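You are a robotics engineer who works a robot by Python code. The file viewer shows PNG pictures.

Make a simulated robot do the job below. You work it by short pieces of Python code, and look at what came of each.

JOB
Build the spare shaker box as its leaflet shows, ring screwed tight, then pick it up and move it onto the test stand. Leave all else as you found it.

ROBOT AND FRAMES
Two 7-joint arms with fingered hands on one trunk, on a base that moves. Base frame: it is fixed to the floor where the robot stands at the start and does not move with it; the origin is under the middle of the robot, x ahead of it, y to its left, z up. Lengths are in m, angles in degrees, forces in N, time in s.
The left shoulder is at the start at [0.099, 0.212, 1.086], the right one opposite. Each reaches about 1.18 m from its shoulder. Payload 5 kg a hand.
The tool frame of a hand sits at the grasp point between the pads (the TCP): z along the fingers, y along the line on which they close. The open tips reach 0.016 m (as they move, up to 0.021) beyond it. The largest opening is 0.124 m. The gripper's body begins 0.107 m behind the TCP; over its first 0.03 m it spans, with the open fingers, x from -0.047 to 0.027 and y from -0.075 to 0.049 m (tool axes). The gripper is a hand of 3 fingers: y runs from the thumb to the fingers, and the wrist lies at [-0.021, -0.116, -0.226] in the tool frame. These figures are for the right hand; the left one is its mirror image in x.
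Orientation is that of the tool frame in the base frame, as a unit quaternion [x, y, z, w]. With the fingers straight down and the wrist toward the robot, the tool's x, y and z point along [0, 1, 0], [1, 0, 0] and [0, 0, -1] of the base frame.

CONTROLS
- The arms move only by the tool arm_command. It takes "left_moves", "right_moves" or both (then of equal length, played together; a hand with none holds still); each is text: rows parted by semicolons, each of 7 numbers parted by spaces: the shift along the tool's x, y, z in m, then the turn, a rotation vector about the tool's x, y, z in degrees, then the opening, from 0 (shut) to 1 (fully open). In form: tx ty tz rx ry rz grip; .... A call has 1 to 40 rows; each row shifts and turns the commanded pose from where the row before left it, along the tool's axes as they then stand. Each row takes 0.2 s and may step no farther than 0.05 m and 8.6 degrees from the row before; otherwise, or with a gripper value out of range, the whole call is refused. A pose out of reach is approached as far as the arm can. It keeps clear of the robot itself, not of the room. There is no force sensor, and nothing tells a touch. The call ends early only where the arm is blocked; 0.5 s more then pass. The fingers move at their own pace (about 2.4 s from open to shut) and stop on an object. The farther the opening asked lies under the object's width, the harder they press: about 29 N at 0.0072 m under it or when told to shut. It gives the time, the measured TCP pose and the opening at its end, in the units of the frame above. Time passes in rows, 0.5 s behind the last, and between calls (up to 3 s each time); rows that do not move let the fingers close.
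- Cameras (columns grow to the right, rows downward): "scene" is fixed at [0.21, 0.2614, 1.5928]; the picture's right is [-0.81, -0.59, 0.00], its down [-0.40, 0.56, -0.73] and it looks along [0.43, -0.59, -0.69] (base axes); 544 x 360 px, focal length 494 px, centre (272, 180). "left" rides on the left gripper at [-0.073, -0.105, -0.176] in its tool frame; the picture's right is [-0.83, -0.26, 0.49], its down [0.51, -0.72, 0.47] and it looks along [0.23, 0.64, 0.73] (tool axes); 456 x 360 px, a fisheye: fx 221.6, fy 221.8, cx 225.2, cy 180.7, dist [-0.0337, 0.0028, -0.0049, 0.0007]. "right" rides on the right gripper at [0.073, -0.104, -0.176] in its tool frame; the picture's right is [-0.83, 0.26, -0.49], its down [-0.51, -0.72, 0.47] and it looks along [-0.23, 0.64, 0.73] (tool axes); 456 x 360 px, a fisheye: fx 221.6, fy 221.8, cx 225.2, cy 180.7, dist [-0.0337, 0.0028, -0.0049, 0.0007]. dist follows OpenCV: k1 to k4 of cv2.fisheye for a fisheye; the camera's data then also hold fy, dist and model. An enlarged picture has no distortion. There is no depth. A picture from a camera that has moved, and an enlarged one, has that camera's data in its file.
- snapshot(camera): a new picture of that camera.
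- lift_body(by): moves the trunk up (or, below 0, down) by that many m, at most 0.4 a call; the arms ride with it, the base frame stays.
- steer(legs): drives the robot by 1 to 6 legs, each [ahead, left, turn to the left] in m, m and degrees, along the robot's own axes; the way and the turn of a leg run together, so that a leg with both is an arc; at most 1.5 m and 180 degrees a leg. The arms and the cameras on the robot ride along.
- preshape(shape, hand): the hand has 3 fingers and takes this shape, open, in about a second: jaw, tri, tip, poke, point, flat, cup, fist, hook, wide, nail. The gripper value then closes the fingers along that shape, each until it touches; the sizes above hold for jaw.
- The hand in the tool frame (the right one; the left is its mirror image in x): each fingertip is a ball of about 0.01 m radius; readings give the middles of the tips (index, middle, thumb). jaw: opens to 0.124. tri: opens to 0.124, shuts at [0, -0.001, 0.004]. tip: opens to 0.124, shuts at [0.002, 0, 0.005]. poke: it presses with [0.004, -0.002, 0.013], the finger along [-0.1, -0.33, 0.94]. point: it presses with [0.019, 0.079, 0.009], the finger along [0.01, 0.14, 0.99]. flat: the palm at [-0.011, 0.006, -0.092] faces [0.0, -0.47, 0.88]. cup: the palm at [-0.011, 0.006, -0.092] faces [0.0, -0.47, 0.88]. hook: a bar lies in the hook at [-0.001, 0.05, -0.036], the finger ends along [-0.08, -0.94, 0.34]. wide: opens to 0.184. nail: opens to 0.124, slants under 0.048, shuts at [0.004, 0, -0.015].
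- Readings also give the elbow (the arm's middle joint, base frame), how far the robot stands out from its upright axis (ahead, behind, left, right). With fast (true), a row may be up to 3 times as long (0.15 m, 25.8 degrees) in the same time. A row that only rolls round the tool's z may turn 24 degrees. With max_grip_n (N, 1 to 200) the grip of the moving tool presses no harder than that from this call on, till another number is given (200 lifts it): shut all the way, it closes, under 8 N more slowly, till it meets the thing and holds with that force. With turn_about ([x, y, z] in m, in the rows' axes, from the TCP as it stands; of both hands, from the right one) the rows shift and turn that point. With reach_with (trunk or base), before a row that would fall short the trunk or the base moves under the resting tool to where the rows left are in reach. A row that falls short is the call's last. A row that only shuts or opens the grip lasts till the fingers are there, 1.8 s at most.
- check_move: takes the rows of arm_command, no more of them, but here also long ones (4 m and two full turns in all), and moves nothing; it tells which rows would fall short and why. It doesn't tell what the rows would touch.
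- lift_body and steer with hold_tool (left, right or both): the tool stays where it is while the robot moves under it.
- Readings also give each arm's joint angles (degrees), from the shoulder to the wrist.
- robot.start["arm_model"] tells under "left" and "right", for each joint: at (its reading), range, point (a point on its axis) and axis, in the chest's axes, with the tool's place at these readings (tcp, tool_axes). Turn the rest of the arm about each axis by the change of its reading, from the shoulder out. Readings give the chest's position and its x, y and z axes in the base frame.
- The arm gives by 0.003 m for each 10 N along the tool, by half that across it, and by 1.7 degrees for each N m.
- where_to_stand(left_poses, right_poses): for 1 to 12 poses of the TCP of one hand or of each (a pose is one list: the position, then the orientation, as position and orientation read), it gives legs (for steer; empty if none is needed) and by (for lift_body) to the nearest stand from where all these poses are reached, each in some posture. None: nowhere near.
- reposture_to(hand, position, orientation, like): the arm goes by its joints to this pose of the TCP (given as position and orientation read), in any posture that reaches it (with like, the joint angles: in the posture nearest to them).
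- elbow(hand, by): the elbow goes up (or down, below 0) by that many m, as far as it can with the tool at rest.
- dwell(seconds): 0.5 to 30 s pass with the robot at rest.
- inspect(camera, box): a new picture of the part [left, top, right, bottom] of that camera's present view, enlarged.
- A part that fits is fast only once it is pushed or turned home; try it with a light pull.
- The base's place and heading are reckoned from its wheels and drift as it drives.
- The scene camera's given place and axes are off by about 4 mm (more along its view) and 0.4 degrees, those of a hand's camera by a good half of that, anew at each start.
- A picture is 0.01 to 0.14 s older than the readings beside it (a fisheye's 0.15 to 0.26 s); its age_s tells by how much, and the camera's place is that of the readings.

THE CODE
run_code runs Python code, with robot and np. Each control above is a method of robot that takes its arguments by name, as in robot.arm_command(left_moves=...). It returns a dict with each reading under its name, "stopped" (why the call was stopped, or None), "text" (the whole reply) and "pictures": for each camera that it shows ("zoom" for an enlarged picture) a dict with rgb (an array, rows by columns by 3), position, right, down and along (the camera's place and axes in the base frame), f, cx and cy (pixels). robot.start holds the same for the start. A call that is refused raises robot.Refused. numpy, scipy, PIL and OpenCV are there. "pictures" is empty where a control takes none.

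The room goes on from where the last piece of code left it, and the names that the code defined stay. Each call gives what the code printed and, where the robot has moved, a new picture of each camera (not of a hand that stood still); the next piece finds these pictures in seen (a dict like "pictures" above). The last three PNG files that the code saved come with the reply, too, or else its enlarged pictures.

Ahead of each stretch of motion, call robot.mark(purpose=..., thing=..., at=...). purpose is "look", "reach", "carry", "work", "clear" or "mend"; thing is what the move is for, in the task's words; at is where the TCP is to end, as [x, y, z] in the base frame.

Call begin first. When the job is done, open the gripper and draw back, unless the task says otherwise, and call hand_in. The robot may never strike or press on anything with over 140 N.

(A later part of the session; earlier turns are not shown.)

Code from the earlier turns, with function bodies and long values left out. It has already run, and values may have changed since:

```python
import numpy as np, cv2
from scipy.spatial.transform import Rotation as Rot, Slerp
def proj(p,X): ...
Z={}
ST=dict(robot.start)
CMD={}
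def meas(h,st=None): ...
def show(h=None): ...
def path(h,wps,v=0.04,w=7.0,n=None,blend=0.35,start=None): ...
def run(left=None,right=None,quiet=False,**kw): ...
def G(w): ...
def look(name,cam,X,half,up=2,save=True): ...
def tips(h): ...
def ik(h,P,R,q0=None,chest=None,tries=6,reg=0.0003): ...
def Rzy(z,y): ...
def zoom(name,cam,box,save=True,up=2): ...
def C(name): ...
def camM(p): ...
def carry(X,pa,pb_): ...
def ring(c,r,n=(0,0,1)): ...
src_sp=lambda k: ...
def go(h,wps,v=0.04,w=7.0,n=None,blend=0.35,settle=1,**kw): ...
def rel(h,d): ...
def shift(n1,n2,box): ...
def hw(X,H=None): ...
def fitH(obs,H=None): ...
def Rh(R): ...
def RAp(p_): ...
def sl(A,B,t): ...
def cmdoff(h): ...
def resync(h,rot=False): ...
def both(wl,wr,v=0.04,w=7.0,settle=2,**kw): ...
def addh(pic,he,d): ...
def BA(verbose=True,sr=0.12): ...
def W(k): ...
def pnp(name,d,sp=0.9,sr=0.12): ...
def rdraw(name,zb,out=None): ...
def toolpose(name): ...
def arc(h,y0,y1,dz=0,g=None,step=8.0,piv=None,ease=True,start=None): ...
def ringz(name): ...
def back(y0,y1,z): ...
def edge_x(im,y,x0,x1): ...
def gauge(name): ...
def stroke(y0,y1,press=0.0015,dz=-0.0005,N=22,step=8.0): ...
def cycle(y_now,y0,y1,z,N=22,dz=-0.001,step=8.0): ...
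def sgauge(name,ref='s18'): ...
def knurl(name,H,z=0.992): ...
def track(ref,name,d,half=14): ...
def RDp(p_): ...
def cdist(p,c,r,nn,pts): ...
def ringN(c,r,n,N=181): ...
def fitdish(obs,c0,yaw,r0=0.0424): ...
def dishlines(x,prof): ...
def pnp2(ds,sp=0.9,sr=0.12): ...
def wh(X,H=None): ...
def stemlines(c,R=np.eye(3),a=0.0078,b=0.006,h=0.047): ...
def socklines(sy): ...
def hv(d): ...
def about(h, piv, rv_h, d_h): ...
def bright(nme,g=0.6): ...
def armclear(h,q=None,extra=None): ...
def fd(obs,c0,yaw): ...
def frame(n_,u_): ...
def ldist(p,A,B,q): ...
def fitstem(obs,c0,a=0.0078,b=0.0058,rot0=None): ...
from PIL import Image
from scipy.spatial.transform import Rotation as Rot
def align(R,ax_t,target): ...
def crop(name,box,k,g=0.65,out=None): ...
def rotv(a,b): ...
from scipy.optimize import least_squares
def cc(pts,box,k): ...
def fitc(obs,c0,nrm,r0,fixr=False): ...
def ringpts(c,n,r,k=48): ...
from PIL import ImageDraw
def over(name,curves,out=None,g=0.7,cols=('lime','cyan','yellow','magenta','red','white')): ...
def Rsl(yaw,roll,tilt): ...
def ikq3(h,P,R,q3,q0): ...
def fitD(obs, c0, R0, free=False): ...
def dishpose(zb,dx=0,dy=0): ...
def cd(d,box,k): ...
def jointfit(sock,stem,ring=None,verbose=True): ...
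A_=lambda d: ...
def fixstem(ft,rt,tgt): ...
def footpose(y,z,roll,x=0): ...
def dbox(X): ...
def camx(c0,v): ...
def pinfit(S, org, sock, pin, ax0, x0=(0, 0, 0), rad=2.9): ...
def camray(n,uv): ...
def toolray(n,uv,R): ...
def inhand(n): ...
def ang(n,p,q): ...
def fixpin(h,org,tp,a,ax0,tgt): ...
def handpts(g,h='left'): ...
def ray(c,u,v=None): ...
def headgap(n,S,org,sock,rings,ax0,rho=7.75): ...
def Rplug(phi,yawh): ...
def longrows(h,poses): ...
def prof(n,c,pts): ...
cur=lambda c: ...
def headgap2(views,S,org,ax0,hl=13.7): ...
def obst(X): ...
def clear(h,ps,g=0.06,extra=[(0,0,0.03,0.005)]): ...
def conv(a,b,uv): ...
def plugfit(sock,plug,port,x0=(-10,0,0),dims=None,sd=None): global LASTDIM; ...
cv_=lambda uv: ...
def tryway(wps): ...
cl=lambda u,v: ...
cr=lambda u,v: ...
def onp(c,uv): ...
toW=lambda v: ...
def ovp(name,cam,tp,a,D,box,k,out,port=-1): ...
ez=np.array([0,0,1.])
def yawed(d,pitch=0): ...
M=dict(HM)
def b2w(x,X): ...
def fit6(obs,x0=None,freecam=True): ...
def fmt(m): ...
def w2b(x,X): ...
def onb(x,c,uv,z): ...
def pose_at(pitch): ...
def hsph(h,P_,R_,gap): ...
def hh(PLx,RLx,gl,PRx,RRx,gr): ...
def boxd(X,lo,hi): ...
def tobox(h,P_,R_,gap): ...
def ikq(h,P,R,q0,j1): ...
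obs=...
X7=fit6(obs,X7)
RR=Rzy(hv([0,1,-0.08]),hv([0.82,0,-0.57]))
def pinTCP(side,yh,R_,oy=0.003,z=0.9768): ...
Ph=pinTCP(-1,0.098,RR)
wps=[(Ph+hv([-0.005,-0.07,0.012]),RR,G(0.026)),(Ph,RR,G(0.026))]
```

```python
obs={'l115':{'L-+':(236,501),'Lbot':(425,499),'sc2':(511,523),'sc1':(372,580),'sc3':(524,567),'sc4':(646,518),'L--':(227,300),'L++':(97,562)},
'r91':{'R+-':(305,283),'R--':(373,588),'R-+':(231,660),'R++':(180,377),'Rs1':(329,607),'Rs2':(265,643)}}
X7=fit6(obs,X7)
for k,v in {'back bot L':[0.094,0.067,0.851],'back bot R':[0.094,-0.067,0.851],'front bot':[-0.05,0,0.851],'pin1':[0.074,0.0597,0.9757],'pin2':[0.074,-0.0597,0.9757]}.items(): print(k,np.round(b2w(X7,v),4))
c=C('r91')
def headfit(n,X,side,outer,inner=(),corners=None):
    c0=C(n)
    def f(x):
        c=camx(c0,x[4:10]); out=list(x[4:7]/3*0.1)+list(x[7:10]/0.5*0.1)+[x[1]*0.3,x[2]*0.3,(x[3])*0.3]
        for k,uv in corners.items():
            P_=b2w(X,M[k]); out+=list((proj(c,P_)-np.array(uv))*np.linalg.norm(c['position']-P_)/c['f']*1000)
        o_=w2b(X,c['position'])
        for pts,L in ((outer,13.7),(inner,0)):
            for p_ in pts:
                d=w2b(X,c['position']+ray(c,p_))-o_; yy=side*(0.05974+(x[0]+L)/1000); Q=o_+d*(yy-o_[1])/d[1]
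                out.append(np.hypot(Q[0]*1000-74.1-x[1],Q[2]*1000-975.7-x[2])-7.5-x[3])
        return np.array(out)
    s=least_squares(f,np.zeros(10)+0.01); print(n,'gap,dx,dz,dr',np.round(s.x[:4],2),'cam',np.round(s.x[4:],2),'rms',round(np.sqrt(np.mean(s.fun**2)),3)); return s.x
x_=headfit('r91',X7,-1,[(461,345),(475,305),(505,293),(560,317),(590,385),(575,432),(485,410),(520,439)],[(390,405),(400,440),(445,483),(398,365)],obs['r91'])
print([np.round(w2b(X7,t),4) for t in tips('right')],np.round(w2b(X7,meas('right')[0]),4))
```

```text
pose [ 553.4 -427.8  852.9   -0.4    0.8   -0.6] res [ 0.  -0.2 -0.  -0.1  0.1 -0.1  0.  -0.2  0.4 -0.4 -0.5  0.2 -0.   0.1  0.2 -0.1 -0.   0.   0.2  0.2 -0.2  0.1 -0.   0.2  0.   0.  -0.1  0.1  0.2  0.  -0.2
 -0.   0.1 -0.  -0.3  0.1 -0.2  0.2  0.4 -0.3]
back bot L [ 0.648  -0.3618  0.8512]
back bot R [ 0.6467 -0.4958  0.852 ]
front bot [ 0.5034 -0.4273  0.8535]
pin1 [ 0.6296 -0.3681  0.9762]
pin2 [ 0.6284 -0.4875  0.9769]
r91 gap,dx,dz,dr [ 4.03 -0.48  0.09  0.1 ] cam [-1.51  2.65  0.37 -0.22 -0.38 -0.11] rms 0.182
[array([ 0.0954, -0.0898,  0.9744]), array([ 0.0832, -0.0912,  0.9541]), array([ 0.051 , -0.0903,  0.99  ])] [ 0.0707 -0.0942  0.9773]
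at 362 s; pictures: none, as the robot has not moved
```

```python
def ovh(n,X,side,xx,gaps,box,k,out):
    c=camx(C(n),xx[4:10]); im=Image.fromarray(C(n)['rgb']).crop(box); im=im.resize((im.width*k,im.height*k),Image.BICUBIC)
    im=Image.fromarray((255*(np.array(im)/255.)**0.6).astype('uint8')); d=ImageDraw.Draw(im); th=np.linspace(0,2*np.pi,49)
    for g_,col in gaps:
        for L in (0,13.7): d.line([tuple((proj(c,b2w(X,[0.0741+0.0076*np.cos(u),side*(0.05974+(g_+L)/1000),0.9757+0.0076*np.sin(u)]))-np.array(box[:2]))*k) for u in th],fill=col)
    for kk in M:
        if kk[0]==('R' if side<0 else 'L'):
            u=(proj(c,b2w(X,M[kk]))-np.array(box[:2]))*k; d.ellipse([u[0]-3,u[1]-3,u[0]+3,u[1]+3],outline='yellow')
    im.save(out)
ovh('r91',X7,-1,x_,[(0.7,'cyan'),(x_[0],'lime')],(160,220,660,680),2,'/tmp/a.png')
Image.fromarray((255*(C('r59')['rgb']/255.)**0.7).astype('uint8')).save('/tmp/b.png')
print([ (n,np.round(Z[n]['hands']['right'][0],4)) for n in ('r59','r60','r61','r62','r63')])
```

```text
[('r59', array([ 0.6332, -0.5089,  0.9757])), ('r60', array([ 0.6331, -0.509 ,  0.9759])), ('r61', array([ 0.6333, -0.5089,  0.976 ])), ('r62', array([ 0.6331, -0.5089,  0.9758])), ('r63', array([ 0.6362, -0.4993,  0.9773]))]
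at 362 s; pictures: a.png, b.png
```

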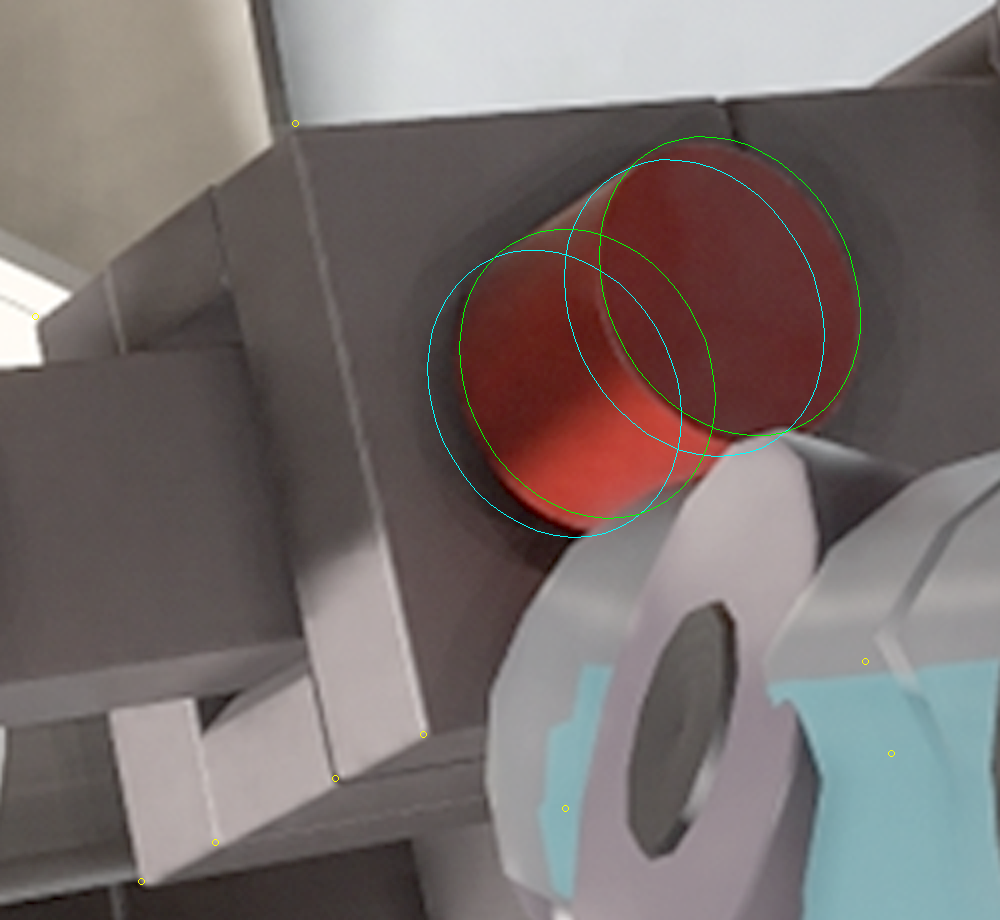

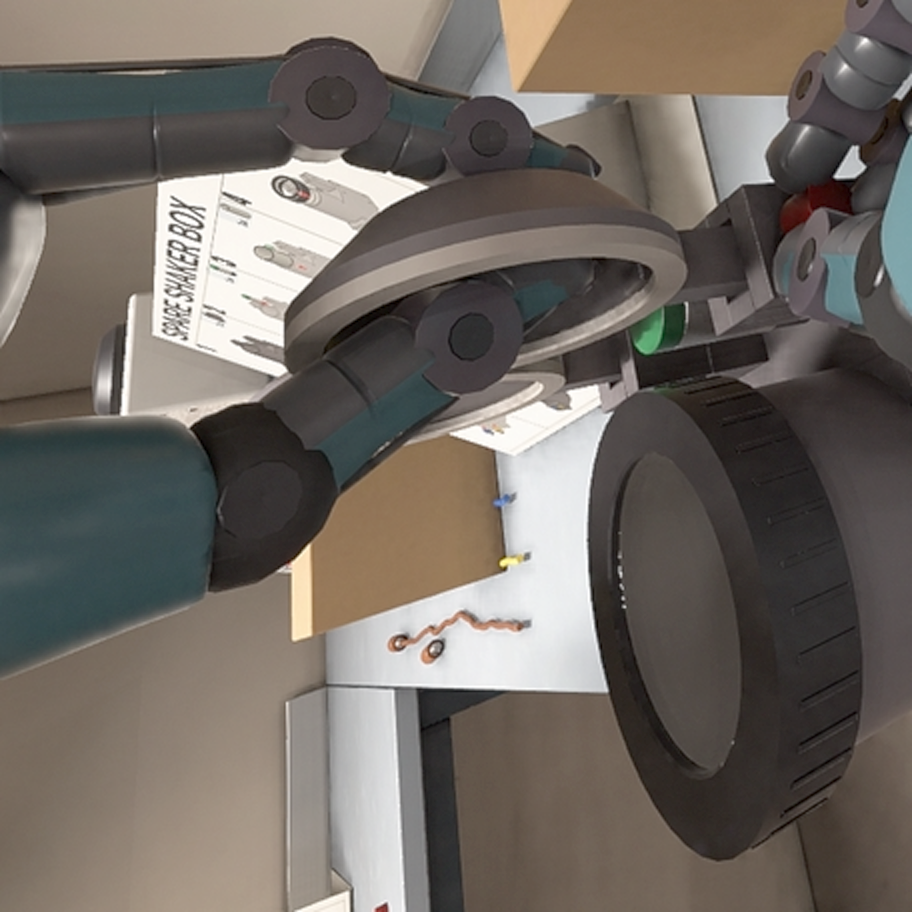

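```python
im=Image.new('RGB',(1368,912))
for i,n in enumerate(['r64','r65','r66','r67','r68','r69']):
    t=Image.fromarray((255*(C(n)['rgb']/255.)**0.7).astype('uint8')).resize((456,456),Image.LANCZOS); ImageDraw.Draw(t).text((5,5),n,fill='yellow'); im.paste(t,(456*(i%3),456*(i//3)))
    print(n,np.round(Z[n]['hands']['right'][0],4),np.round(Z[n]['hands']['left'][0],4))
im.save('/tmp/cmp.png')
```

```text
r64 [ 0.6345 -0.521   0.976 ] [ 0.5686 -0.4235  0.997 ]
r65 [ 0.6345 -0.5208  0.9759] [ 0.5685 -0.4228  0.9964]
r66 [ 0.6372 -0.5089  0.9771] [ 0.5688 -0.4223  0.9964]
r67 [ 0.6331 -0.5385  0.979 ] [ 0.5686 -0.4232  0.996 ]
r68 [ 0.7009 -0.6451  1.0197] [ 0.5728 -0.4233  0.9973]
r69 [ 0.8698 -0.6205  0.9338] [ 0.5612 -0.4227  0.9969]
at 362 s; pictures: cmp.png
```

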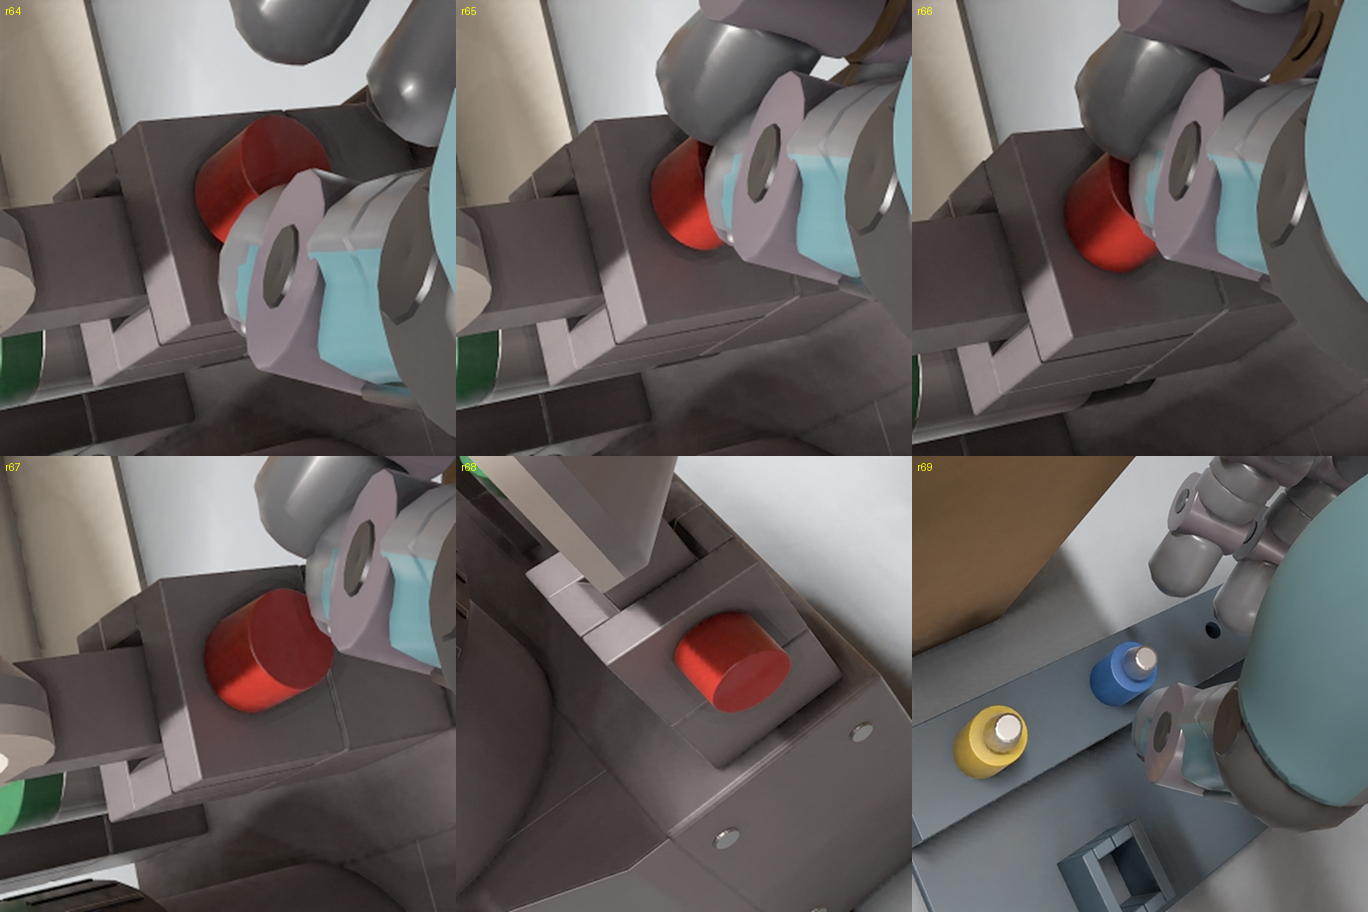

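```python
HP=np.array([0.5534,-0.4270,-0.6])
RLp=Rzy(hv([0,-1,-0.08]),hv([0.82,0,-0.57]))
PL=CMD['left']['p']; RL=CMD['left']['R']
slL=Slerp([0,1],Rot.from_matrix([RL,RLp])); sL=lambda t: slL([t]).as_matrix()[0]
print(np.degrees(Rot.from_matrix(RL.T@RLp).magnitude()))
PhL=pinTCP(1,0.108,RLp,oy=0.0)
st=dict(p=PL,R=RL,g=1.0)
wl=[(PL+[-0.002,0,0.06],RL,1.0),(hw([-0.02,0.085,1.065]),sL(0.3),G(0.08)),(hw([0.045,0.155,1.005]),sL(0.85),G(0.02)),(PhL,RLp,0.0)]
psL=path('left',wl,v=0.035,w=7.5,start=st)
print(len(psL),robot.check_move(left_moves=longrows('left',[(p_[0],p_[1]) for p_ in psL]+[(pinTCP(1,0.07,RLp,oy=0.0),RLp)]))['text'])
q=np.array(ST['left_joint angles'])
for i,p_ in enumerate(psL):
    q=ik('left',p_[0],p_[1],q0=q,tries=1)[0]
    print(i,np.round(wh(p_[0]),3),min(tobox('left',p_[0],p_[1],max(p_[2],psL[max(0,i-3)][2])*0.124).items(),key=lambda kv:kv[1]),round(hh(p_[0],p_[1],p_[2]*0.124,*meas('right'),0.02),3),np.round(q),min(armclear('left',q).items(),key=lambda kv:kv[1]))
```

```text
138.92035866827982
22 every row is in reach
left fingertips at the last pose, as now bent (base frame): [[0.678, -0.361, 0.959], [0.667, -0.359, 0.936], [0.584, -0.362, 1.009]]
0 [-0.013  0.003  0.991] ('ring', 0.0031) 0.034 [ 64.  55. -68. 125.  80. -59. -20.] ('dishL', np.float64(0.103))
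1 [-0.014  0.004  1.02 ] ('ring', 0.0088) 0.039 [ 67.  55. -68. 126.  83. -60. -19.] ('dishL', np.float64(0.128))
2 [-0.015  0.012  1.038] ('ring', 0.0215) 0.053 [ 68.  57. -66. 126.  86. -60. -17.] ('dishL', np.float64(0.144))
3 [-0.016  0.026  1.044] ('ring', 0.0277) 0.067 [ 64.  59. -62. 126.  90. -59. -15.] ('dishL', np.float64(0.151))
4 [-0.017  0.041  1.049] ('dish', 0.0281) 0.082 [ 59.  61. -57. 125.  93. -58. -13.] ('dishL', np.float64(0.161))
5 [-0.018  0.055  1.054] ('dish', 0.0262) 0.1 [ 53.  63. -51. 125.  97. -58. -10.] ('dishL', np.float64(0.173))
6 [-0.018  0.069  1.058] ('dish', 0.0156) 0.117 [ 46.  64. -43. 124.  99. -59.  -7.] ('dishL', np.float64(0.185))
7 [-0.017  0.081  1.06 ] ('dish', 0.0067) 0.131 [ 39.  63. -35. 123. 101. -59.  -4.] ('dishL', np.float64(0.195))
8 [-0.013  0.091  1.058] ('dish', -0.0013) 0.142 [ 32.  62. -28. 122. 101. -60.  -1.] ('dishL', np.float64(0.203))
9 [-0.008  0.098  1.053] ('dish', -0.0066) 0.148 [ 26.  60. -22. 120. 102. -60.   3.] ('dishL', np.float64(0.209))
10 [-0.001  0.105  1.048] ('dish', -0.0008) 0.154 [ 21.  58. -17. 119. 102. -61.   7.] ('dishL', np.float64(0.214))
11 [0.005 0.112 1.042] ('dish', -0.0009) 0.161 [ 17.  56. -12. 118. 102. -61.  11.] ('dishL', np.float64(0.22))
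12 [0.011 0.119 1.036] ('dish', -0.0) 0.168 [ 14.  53.  -9. 117. 101. -61.  15.] ('dishL', np.float64(0.227))
13 [0.018 0.126 1.03 ] ('dish', 0.0078) 0.176 [ 11.  51.  -6. 116. 101. -60.  20.] ('dishL', np.float64(0.234))
14 [0.024 0.133 1.024] ('dish', 0.0159) 0.185 [  8.  49.  -3. 115. 100. -60.  25.] ('dishL', np.float64(0.241))
15 [0.03  0.139 1.018] ('dish', 0.0276) 0.194 [  6.  47.  -0. 115.  99. -59.  30.] ('dishL', np.float64(0.248))
16 [0.037 0.146 1.013] ('dish', 0.0398) 0.203 [  4.  45.   2. 114.  97. -59.  35.] ('dishL', np.float64(0.255))
17 [0.044 0.15  1.006] ('dish', 0.0494) 0.209 [  3.  43.   3. 114.  96. -57.  41.] ('dishL', np.float64(0.259))
18 [0.053 0.143 0.998] ('dish', 0.0495) 0.204 [  2.  42.   3. 114.  93. -55.  49.] ('dishL', np.float64(0.25))
19 [0.063 0.126 0.988] ('dish', 0.0441) 0.189 [  2.  41.   0. 115.  89. -51.  58.] ('dishL', np.float64(0.231))
20 [0.071 0.114 0.98 ] ('dish', 0.0344) 0.177 [  2.  41.  -2. 115.  85. -47.  65.] ('dishL', np.float64(0.216))
21 [0.075 0.108 0.977] ('body', 0.0319) 0.171 [  3.  41.  -4. 115.  84. -46.  68.] ('dishL', np.float64(0.209))
at 362 s; pictures: scene
```

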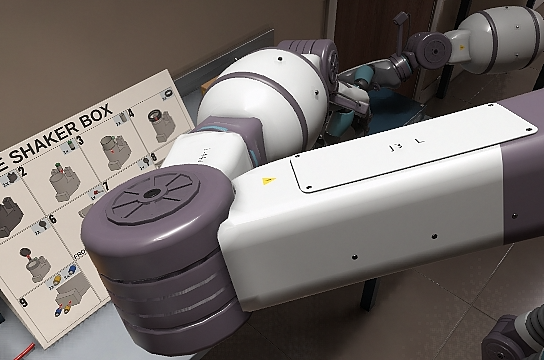

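```python
wl=[(PL+[-0.002,0,0.06],RL,1.0),(hw([-0.03,0.11,1.055]),sL(0.15),G(0.08)),(hw([0.0,0.175,1.025]),sL(0.55),G(0.03)),(hw([0.055,0.16,0.99]),sL(0.92),0.0),(PhL,RLp,0.0)]
psL=path('left',wl,v=0.035,w=8,start=st)
print(len(psL),robot.check_move(left_moves=longrows('left',[(p_[0],p_[1]) for p_ in psL]+[(pinTCP(1,0.07,RLp,oy=0.0),RLp)]))['text'][:60])
q=np.array(ST['left_joint angles'])
for i,p_ in enumerate(psL):
    q=ik('left',p_[0],p_[1],q0=q,tries=1)[0]
    print(i,np.round(wh(p_[0]),3),round(p_[2],2),min(tobox('left',p_[0],p_[1],max(p_[2],psL[max(0,i-3)][2])*0.124).items(),key=lambda kv:kv[1]),min(armclear('left',q).items(),key=lambda kv:kv[1]))
```

```text
22 every row is in reach
left fingertips at the last pose, as n
0 [-0.013  0.003  0.991] 1.0 ('ring', 0.003) ('dishL', np.float64(0.103))
1 [-0.014  0.004  1.019] 1.0 ('ring', 0.0082) ('dishL', np.float64(0.127))
2 [-0.017  0.021  1.039] 0.94 ('ring', 0.0209) ('dishL', np.float64(0.149))
3 [-0.022  0.054  1.045] 0.83 ('ring', 0.0285) ('dishL', np.float64(0.169))
4 [-0.026  0.086  1.05 ] 0.72 ('ring', 0.035) ('dishL', np.float64(0.192))
5 [-0.027  0.109  1.052] 0.63 ('dish', 0.0335) ('dishL', np.float64(0.21))
6 [-0.024  0.122  1.049] 0.57 ('dish', 0.0249) ('dishL', np.float64(0.219))
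7 [-0.02   0.131  1.045] 0.51 ('dish', 0.0203) ('dishL', np.float64(0.226))
8 [-0.016  0.14   1.041] 0.46 ('dish', 0.0244) ('dishL', np.float64(0.235))
9 [-0.012  0.149  1.037] 0.4 ('dish', 0.0348) ('leaf', np.float64(0.236))
10 [-0.008  0.158  1.033] 0.34 ('dish', 0.0421) ('leaf', np.float64(0.236))
11 [-0.002  0.165  1.028] 0.29 ('dish', 0.0485) ('leaf', np.float64(0.237))
12 [0.004 0.169 1.023] 0.24 ('dish', 0.0553) ('leaf', np.float64(0.24))
13 [0.01  0.171 1.019] 0.2 ('dish', 0.0593) ('leaf', np.float64(0.245))
14 [0.018 0.17  1.013] 0.16 ('dish', 0.0608) ('leaf', np.float64(0.25))
15 [0.027 0.168 1.008] 0.13 ('dish', 0.0616) ('leaf', np.float64(0.256))
16 [0.035 0.165 1.003] 0.09 ('dish', 0.0628) ('leaf', np.float64(0.263))
17 [0.043 0.163 0.998] 0.05 ('dish', 0.065) ('dishL', np.float64(0.271))
18 [0.052 0.161 0.992] 0.02 ('dish', 0.0671) ('dishL', np.float64(0.267))
19 [0.062 0.142 0.985] 0.0 ('dish', 0.0561) ('dishL', np.float64(0.246))
20 [0.071 0.119 0.98 ] 0.0 ('dish', 0.0405) ('dishL', np.float64(0.221))
21 [0.075 0.108 0.977] 0.0 ('blocks', 0.0322) ('dishL', np.float64(0.209))
at 362 s; pictures: scene
```

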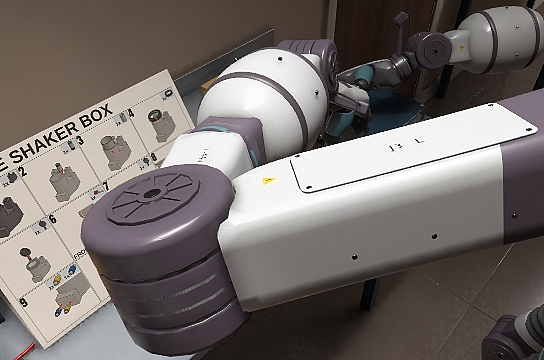

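```python
robot.mark(purpose='mend',thing='let go of the ring, to press both red pins home',at=[float(v) for v in PL])
PR=pinTCP(-1,0.102,RR,oy=0.002)
r=run(left=[(PL,RL,1.0)]*4,right=[(PR,RR,G(0.026)),(PR,RR,G(0.02)),(PR,RR,0.0),(PR,RR,0.0)],max_grip_n=29)
print([np.round(wh(t),4) for t in tips('left')],ST['right_fingertips'])
look('l116','left',hw([0.0,0.0,0.97]),110); look('r92','right',hw([0.03,-0.06,0.977]),70)
```

```text
left p [ 0.5392 -0.4218  0.9758] err mm [-1.4035  1.7192  0.4759] rot err [ 0.12 -0.23 -0.02] gap 0.1175 q [84.3, 56.7, -93.8, 124.3, 84.0, -45.3, -18.7] elbow [0.4155, 0.1046, 1.2812]
right p [ 0.6246 -0.5296  0.9777] err mm [-0.8849  0.0697 -0.2355] rot err [-0.09  0.03  0.08] gap 0.0 q [39.5, 51.7, -55.8, 112.4, -99.1, 23.5, -95.5] elbow [0.1844, -1.0385, 1.0971]
[array([-0.0241, -0.0661,  0.9721]), array([ 0.0013, -0.0669,  0.9706]), array([-0.0166,  0.0777,  0.9733])] [[0.0108, 0.0044, 0.0041], [-0.0128, 0.0031, 0.0023], [-0.0006, -0.0049, 0.0014]]
at 366 s; pictures: scene, right, left, l116.png, r92.png
```

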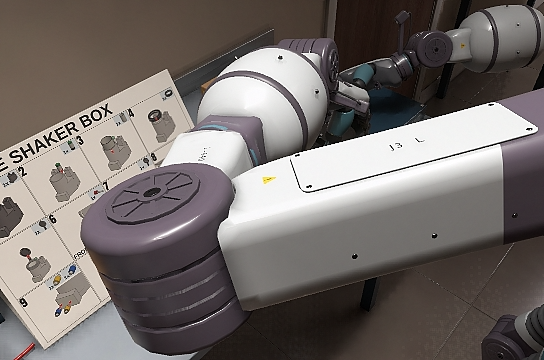

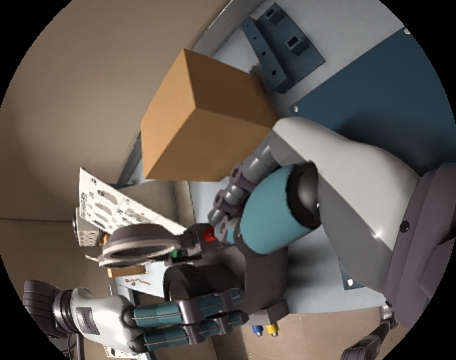

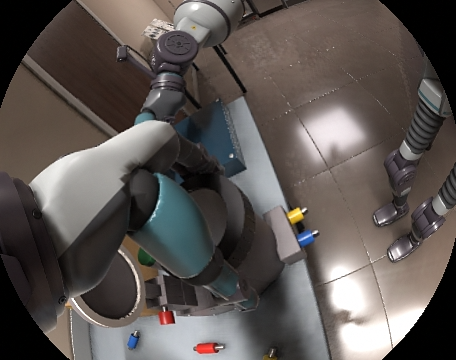

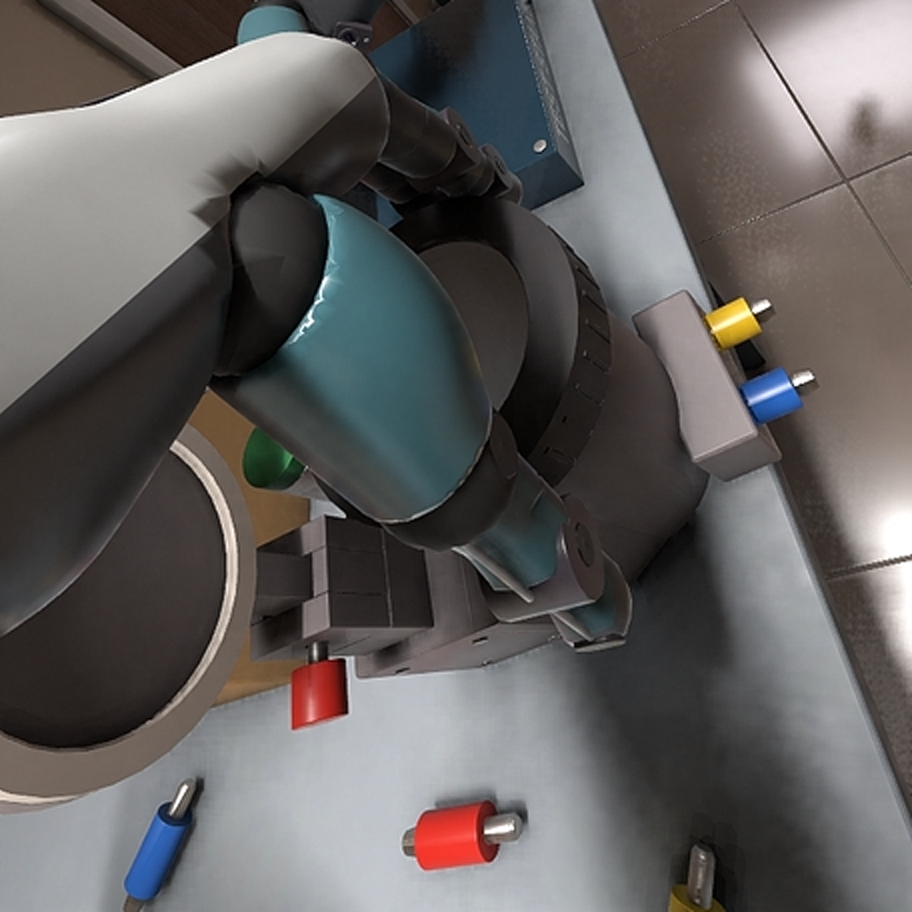

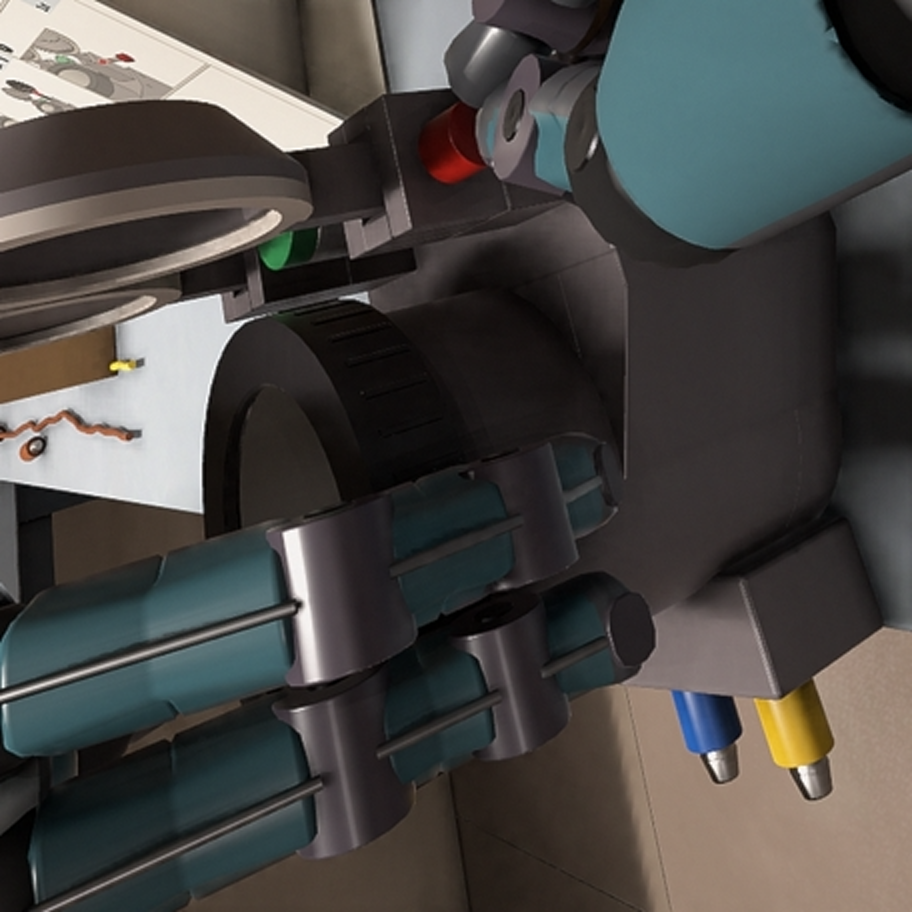

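```python
PhL=pinTCP(1,0.106,RLp,oy=-0.002)
wl=[(PL+[-0.002,-0.004,0.012],RL,1.0),(PL+[-0.003,-0.004,0.06],RL,1.0),(hw([-0.03,0.11,1.055]),sL(0.15),G(0.08)),(hw([0.0,0.175,1.025]),sL(0.55),G(0.03)),(hw([0.055,0.16,0.99]),sL(0.92),0.0),(PhL,RLp,0.0)]
robot.mark(purpose='mend',thing='left red pin, to press it home',at=[float(v) for v in PhL])
r=go('left',wl,v=0.035,w=8,settle=3,max_grip_n=29); show('right')
print(ST['left_fingertips'],ST['right_fingertips'])
look('l117','left',hw([0.074,0.07,0.977]),40); look('r93','right',hw([0.074,-0.07,0.977]),40); look('s43','scene',hw([0.04,0.03,0.96]),45)
```

```text
left p [ 0.6306 -0.3209  0.9769] err mm [-0.3507  0.8155  1.2355] rot err [ 0.19  0.07 -0.11] gap 0.0 q [49.6, 73.8, -74.9, 115.1, 152.8, -5.6, 22.6] elbow [0.2604, 0.194, 1.2451]
right p [ 0.6247 -0.5297  0.9776] err mm [-0.7849 -0.0303 -0.3355] rot err [-0.17 -0.01  0.04] gap 0.0 q [39.6, 51.7, -55.7, 112.5, -99.1, 23.5, -95.5] elbow [0.1834, -1.0401, 1.0951]
[[-0.0109, 0.0065, 0.0051], [0.016, 0.0005, 0.0018], [0.0002, -0.0018, 0.0014]] [[0.0108, 0.0044, 0.0041], [-0.0128, 0.0031, 0.0023], [-0.0006, -0.0049, 0.0014]]
at 371 s; pictures: scene, left, l117.png, r93.png, s43.png
```

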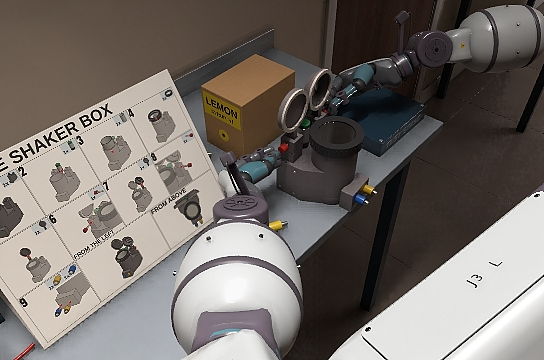

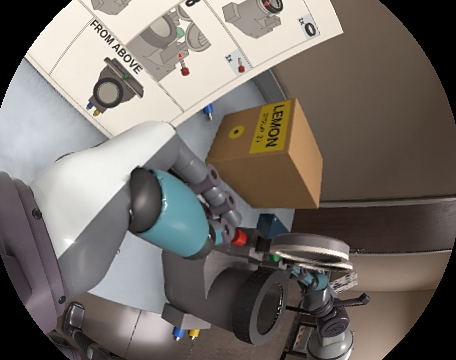

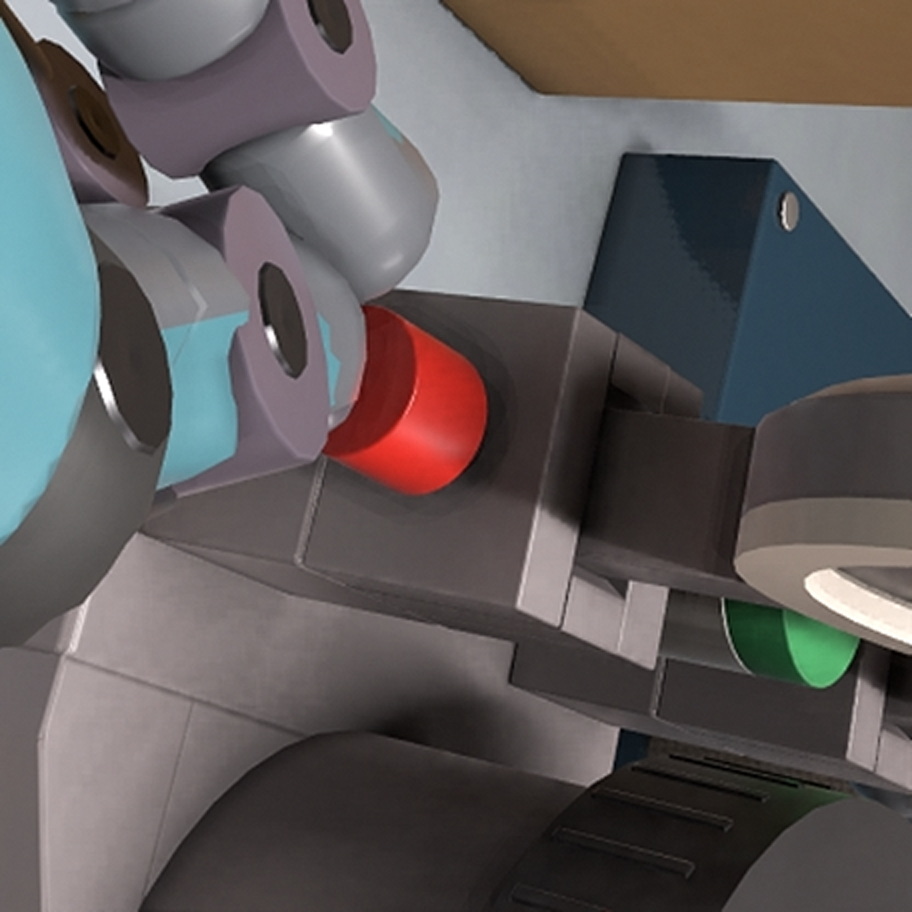

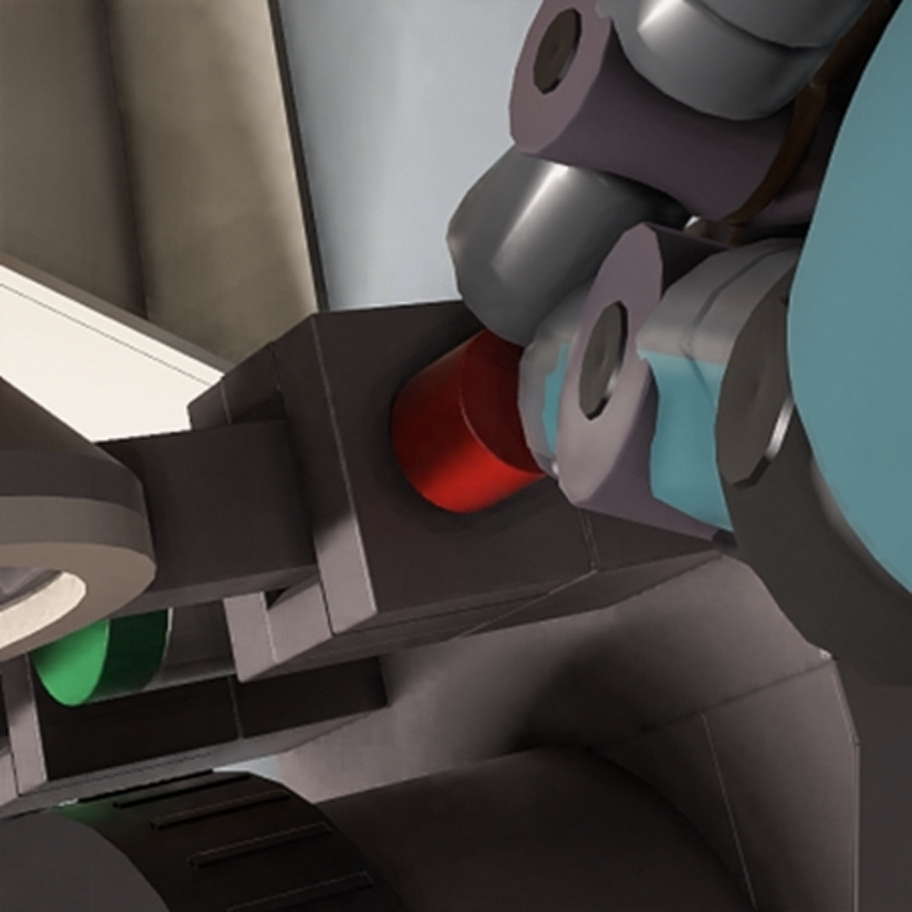

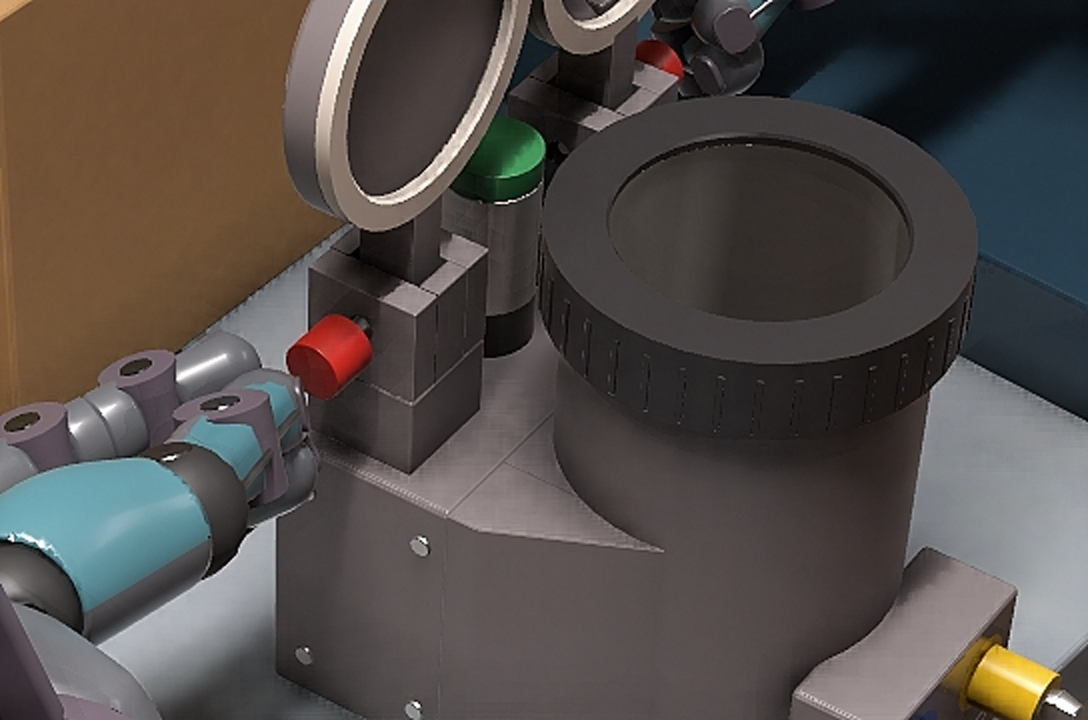

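```python
zoom('s44','scene',[0,100,135,190]); zoom('s45','scene',[70,90,205,180]); zoom('s46','scene',[60,150,195,240])
obs={'l117':{'L++':(583,309),'L-+':(518,609),'L--':(654,669),'Lseam3':(560,630),'Lseam':(618,655)},
'r93':{'R+-':(316,314),'R--':(377,614),'R-+':(239,683),'R++':(188,407),'Rs1':(333,635),'Rs2':(272,669)},
's43':{'L-+':(416,316),'L++':(310,268),'L--':(487,251),'Lbot':(411,472),'sc2':(421,546),'sc1':(304,0) if False else (421,546),'sc3':(304,656),'sc4':(414,709),'blk top-':(1015,592)}}
del obs['s43']['sc1']
X7=fit6(obs,X7)
for k,v in {'pin1':[0.074,0.0597,0.9757],'pin2':[0.074,-0.0597,0.9757]}.items(): print(k,np.round(b2w(X7,v),4))
xl=headfit('l117',X7,1,[(372,306),(405,335),(416,380),(400,425),(370,450),(340,455)],[(480,380),(486,415),(470,462),(440,488),(415,494)],obs['l117'])
xr=headfit('r93',X7,-1,[(461,380),(470,345),(480,435),(510,462),(540,472)],[(392,435),(400,395),(410,480),(440,507),(465,513)],obs['r93'])
for h in('left','right'): print([np.round(w2b(X7,t),4) for t in tips(h)],np.round(w2b(X7,meas(h)[0]),4))
```

```text
pose [ 553.2 -427.5  850.8    0.1    0.2   -0.7] res [ 0.2 -0.1 -0.  -0.2  0.1  0.  -0.3  0.2  0.1 -0.2  0.   0.3  0.  -0.5  0.2  0.2 -0.1  0.1 -0.2 -0.2 -0.2 -0.  -0.3  0.2 -0.   0.2  0.   0.  -0.2 -0.1  0.1
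  0.1  0.4 -0.4 -0.1  0.   0.2 -0.1  0.1  0.   0.  -0.1 -0.  -0.2  0.4 -0.1 -0.   0.4 -0.3 -0.1  0.1 -0.1  0.   0.4 -0.1 -0.2]
pin1 [ 0.6283 -0.3689  0.9754]
pin2 [ 0.6269 -0.4883  0.9751]
l117 gap,dx,dz,dr [ 8.25 -0.    0.41  0.17] cam [ 5.33 -2.37 -1.76 -0.36  0.93 -0.53] rms 0.161
r93 gap,dx,dz,dr [ 4.41 -0.18  0.28  0.41] cam [-4.49  3.08 -1.17 -0.58 -1.13 -0.59] rms 0.139
[array([0.0873, 0.1023, 0.9819]), array([0.0671, 0.1071, 0.9635]), array([0.0742, 0.1063, 0.9778])] [0.0758 0.1078 0.9771]
[array([ 0.082 , -0.0964,  0.9843]), array([ 0.0675, -0.0998,  0.9658]), array([ 0.0679, -0.0995,  0.9804])] [ 0.0722 -0.1011  0.9782]
at 371 s; pictures: s44.png, s45.png, s46.png
```

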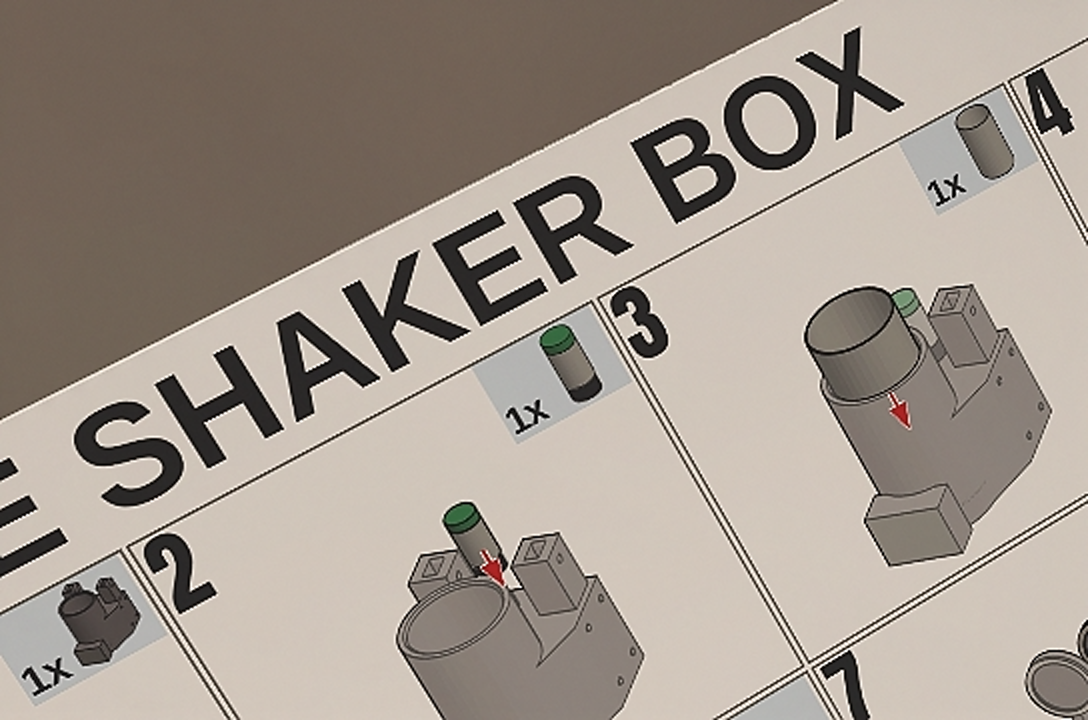

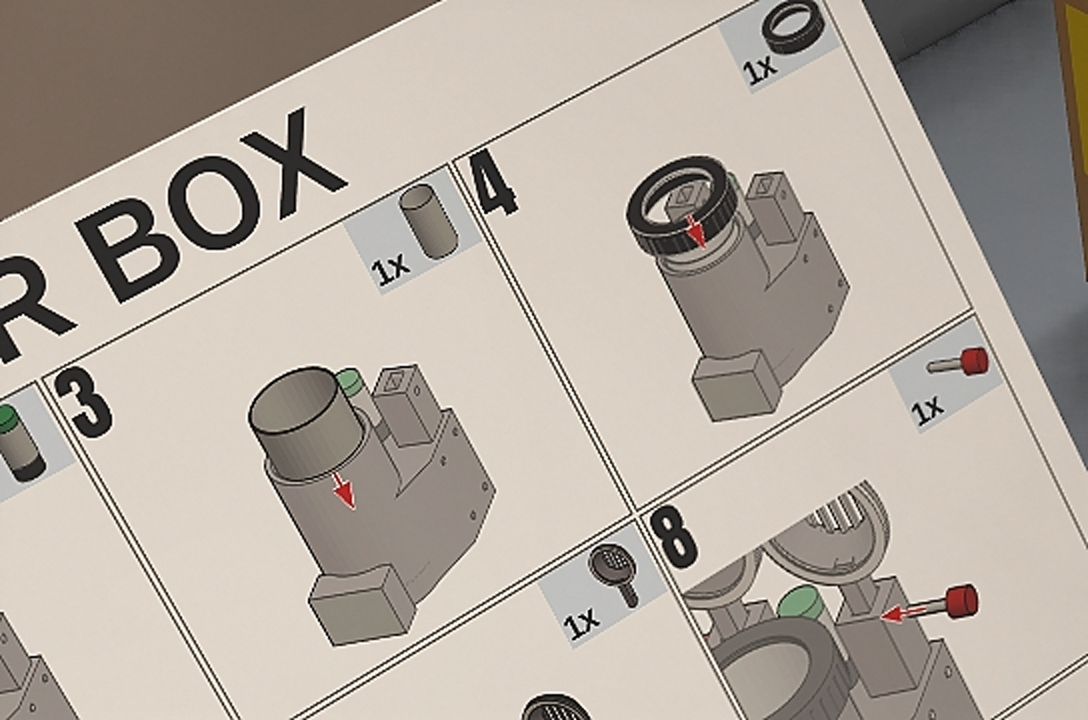

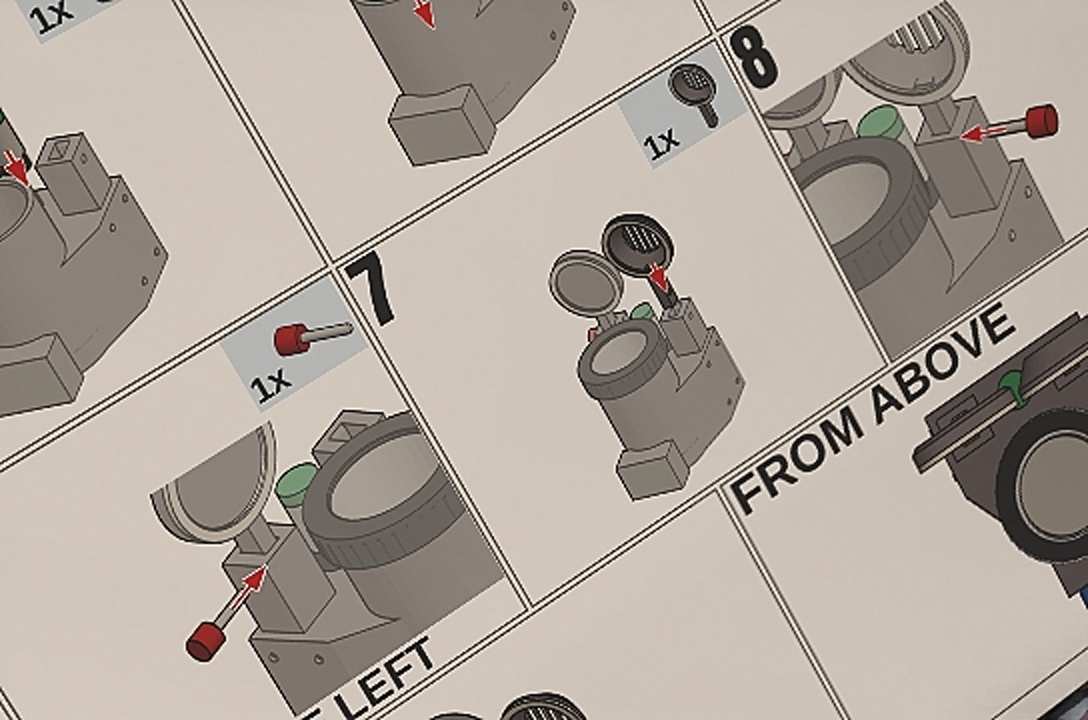

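```python
HP=np.array([0.5532,-0.4275,-0.7]); ex=hv([1,0,0]); ey=hv([0,1,0])
L0=CMD['left']['p']+ex*0.001-ez*0.0008; R0_=CMD['right']['p']+ex*0.0045-ez*0.003
LH=L0-ey*0.0222; RH=R0_+ey*0.0147       # fingertips on the heads at the former depth
robot.mark(purpose='mend',thing='press both red pins home, hand against hand',at=[float(v) for v in LH])
dl=[0.002,0.007,0.012,0.015,0.018,0.0205,0.0222,0.024,0.026,0.0272,0.0272,0.0272]
dr=[0.001,0.004,0.007,0.009,0.011,0.013,0.0147,0.0165,0.0185,0.0197,0.0197,0.0197]
r=run(left=[(L0-ey*d,RLp,0.0) for d in dl],right=[(R0_+ey*d,RR,0.0) for d in dr])
print(ST['left_fingertips'],ST['right_fingertips'])
for h in('left','right'): print([np.round(wh(t),4) for t in tips(h)])
look('l118','left',hw([0.074,0.065,0.977]),35); look('r94','right',hw([0.074,-0.065,0.977]),35); look('s47','scene',hw([0.074,0.05,0.977]),24)
```

```text
left p [ 0.6339 -0.34    0.9756] err mm [2.2817 8.9257 0.7355] rot err [ 0.29 -0.    0.04] gap 0.0 q [53.1, 72.1, -78.7, 115.6, 143.8, -3.0, 32.0] elbow [0.2713, 0.1875, 1.2364]
right p [ 0.6299 -0.5186  0.9759] err mm [-0.3252 -8.5739  0.9645] rot err [-0.12 -0.06 -0.21] gap 0.0 q [39.7, 50.2, -56.0, 111.9, -101.7, 23.8, -93.4] elbow [0.1912, -1.0288, 1.0882]
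[[-0.0123, 0.0069, 0.0052], [0.016, 0.0005, 0.0018], [0.0005, -0.0006, 0.0007]] [[0.0108, 0.0044, 0.0041], [-0.0128, 0.0031, 0.0023], [-0.0006, -0.0036, 0.0009]]
[array([0.0923, 0.0828, 0.9813]), array([0.0709, 0.0878, 0.9621]), array([0.0788, 0.0878, 0.9755])]
[array([ 0.0876, -0.0856,  0.9819]), array([ 0.0731, -0.0889,  0.9635]), array([ 0.0745, -0.0891,  0.9774])]
at 374 s; pictures: scene, right, left, l118.png, r94.png, s47.png
```

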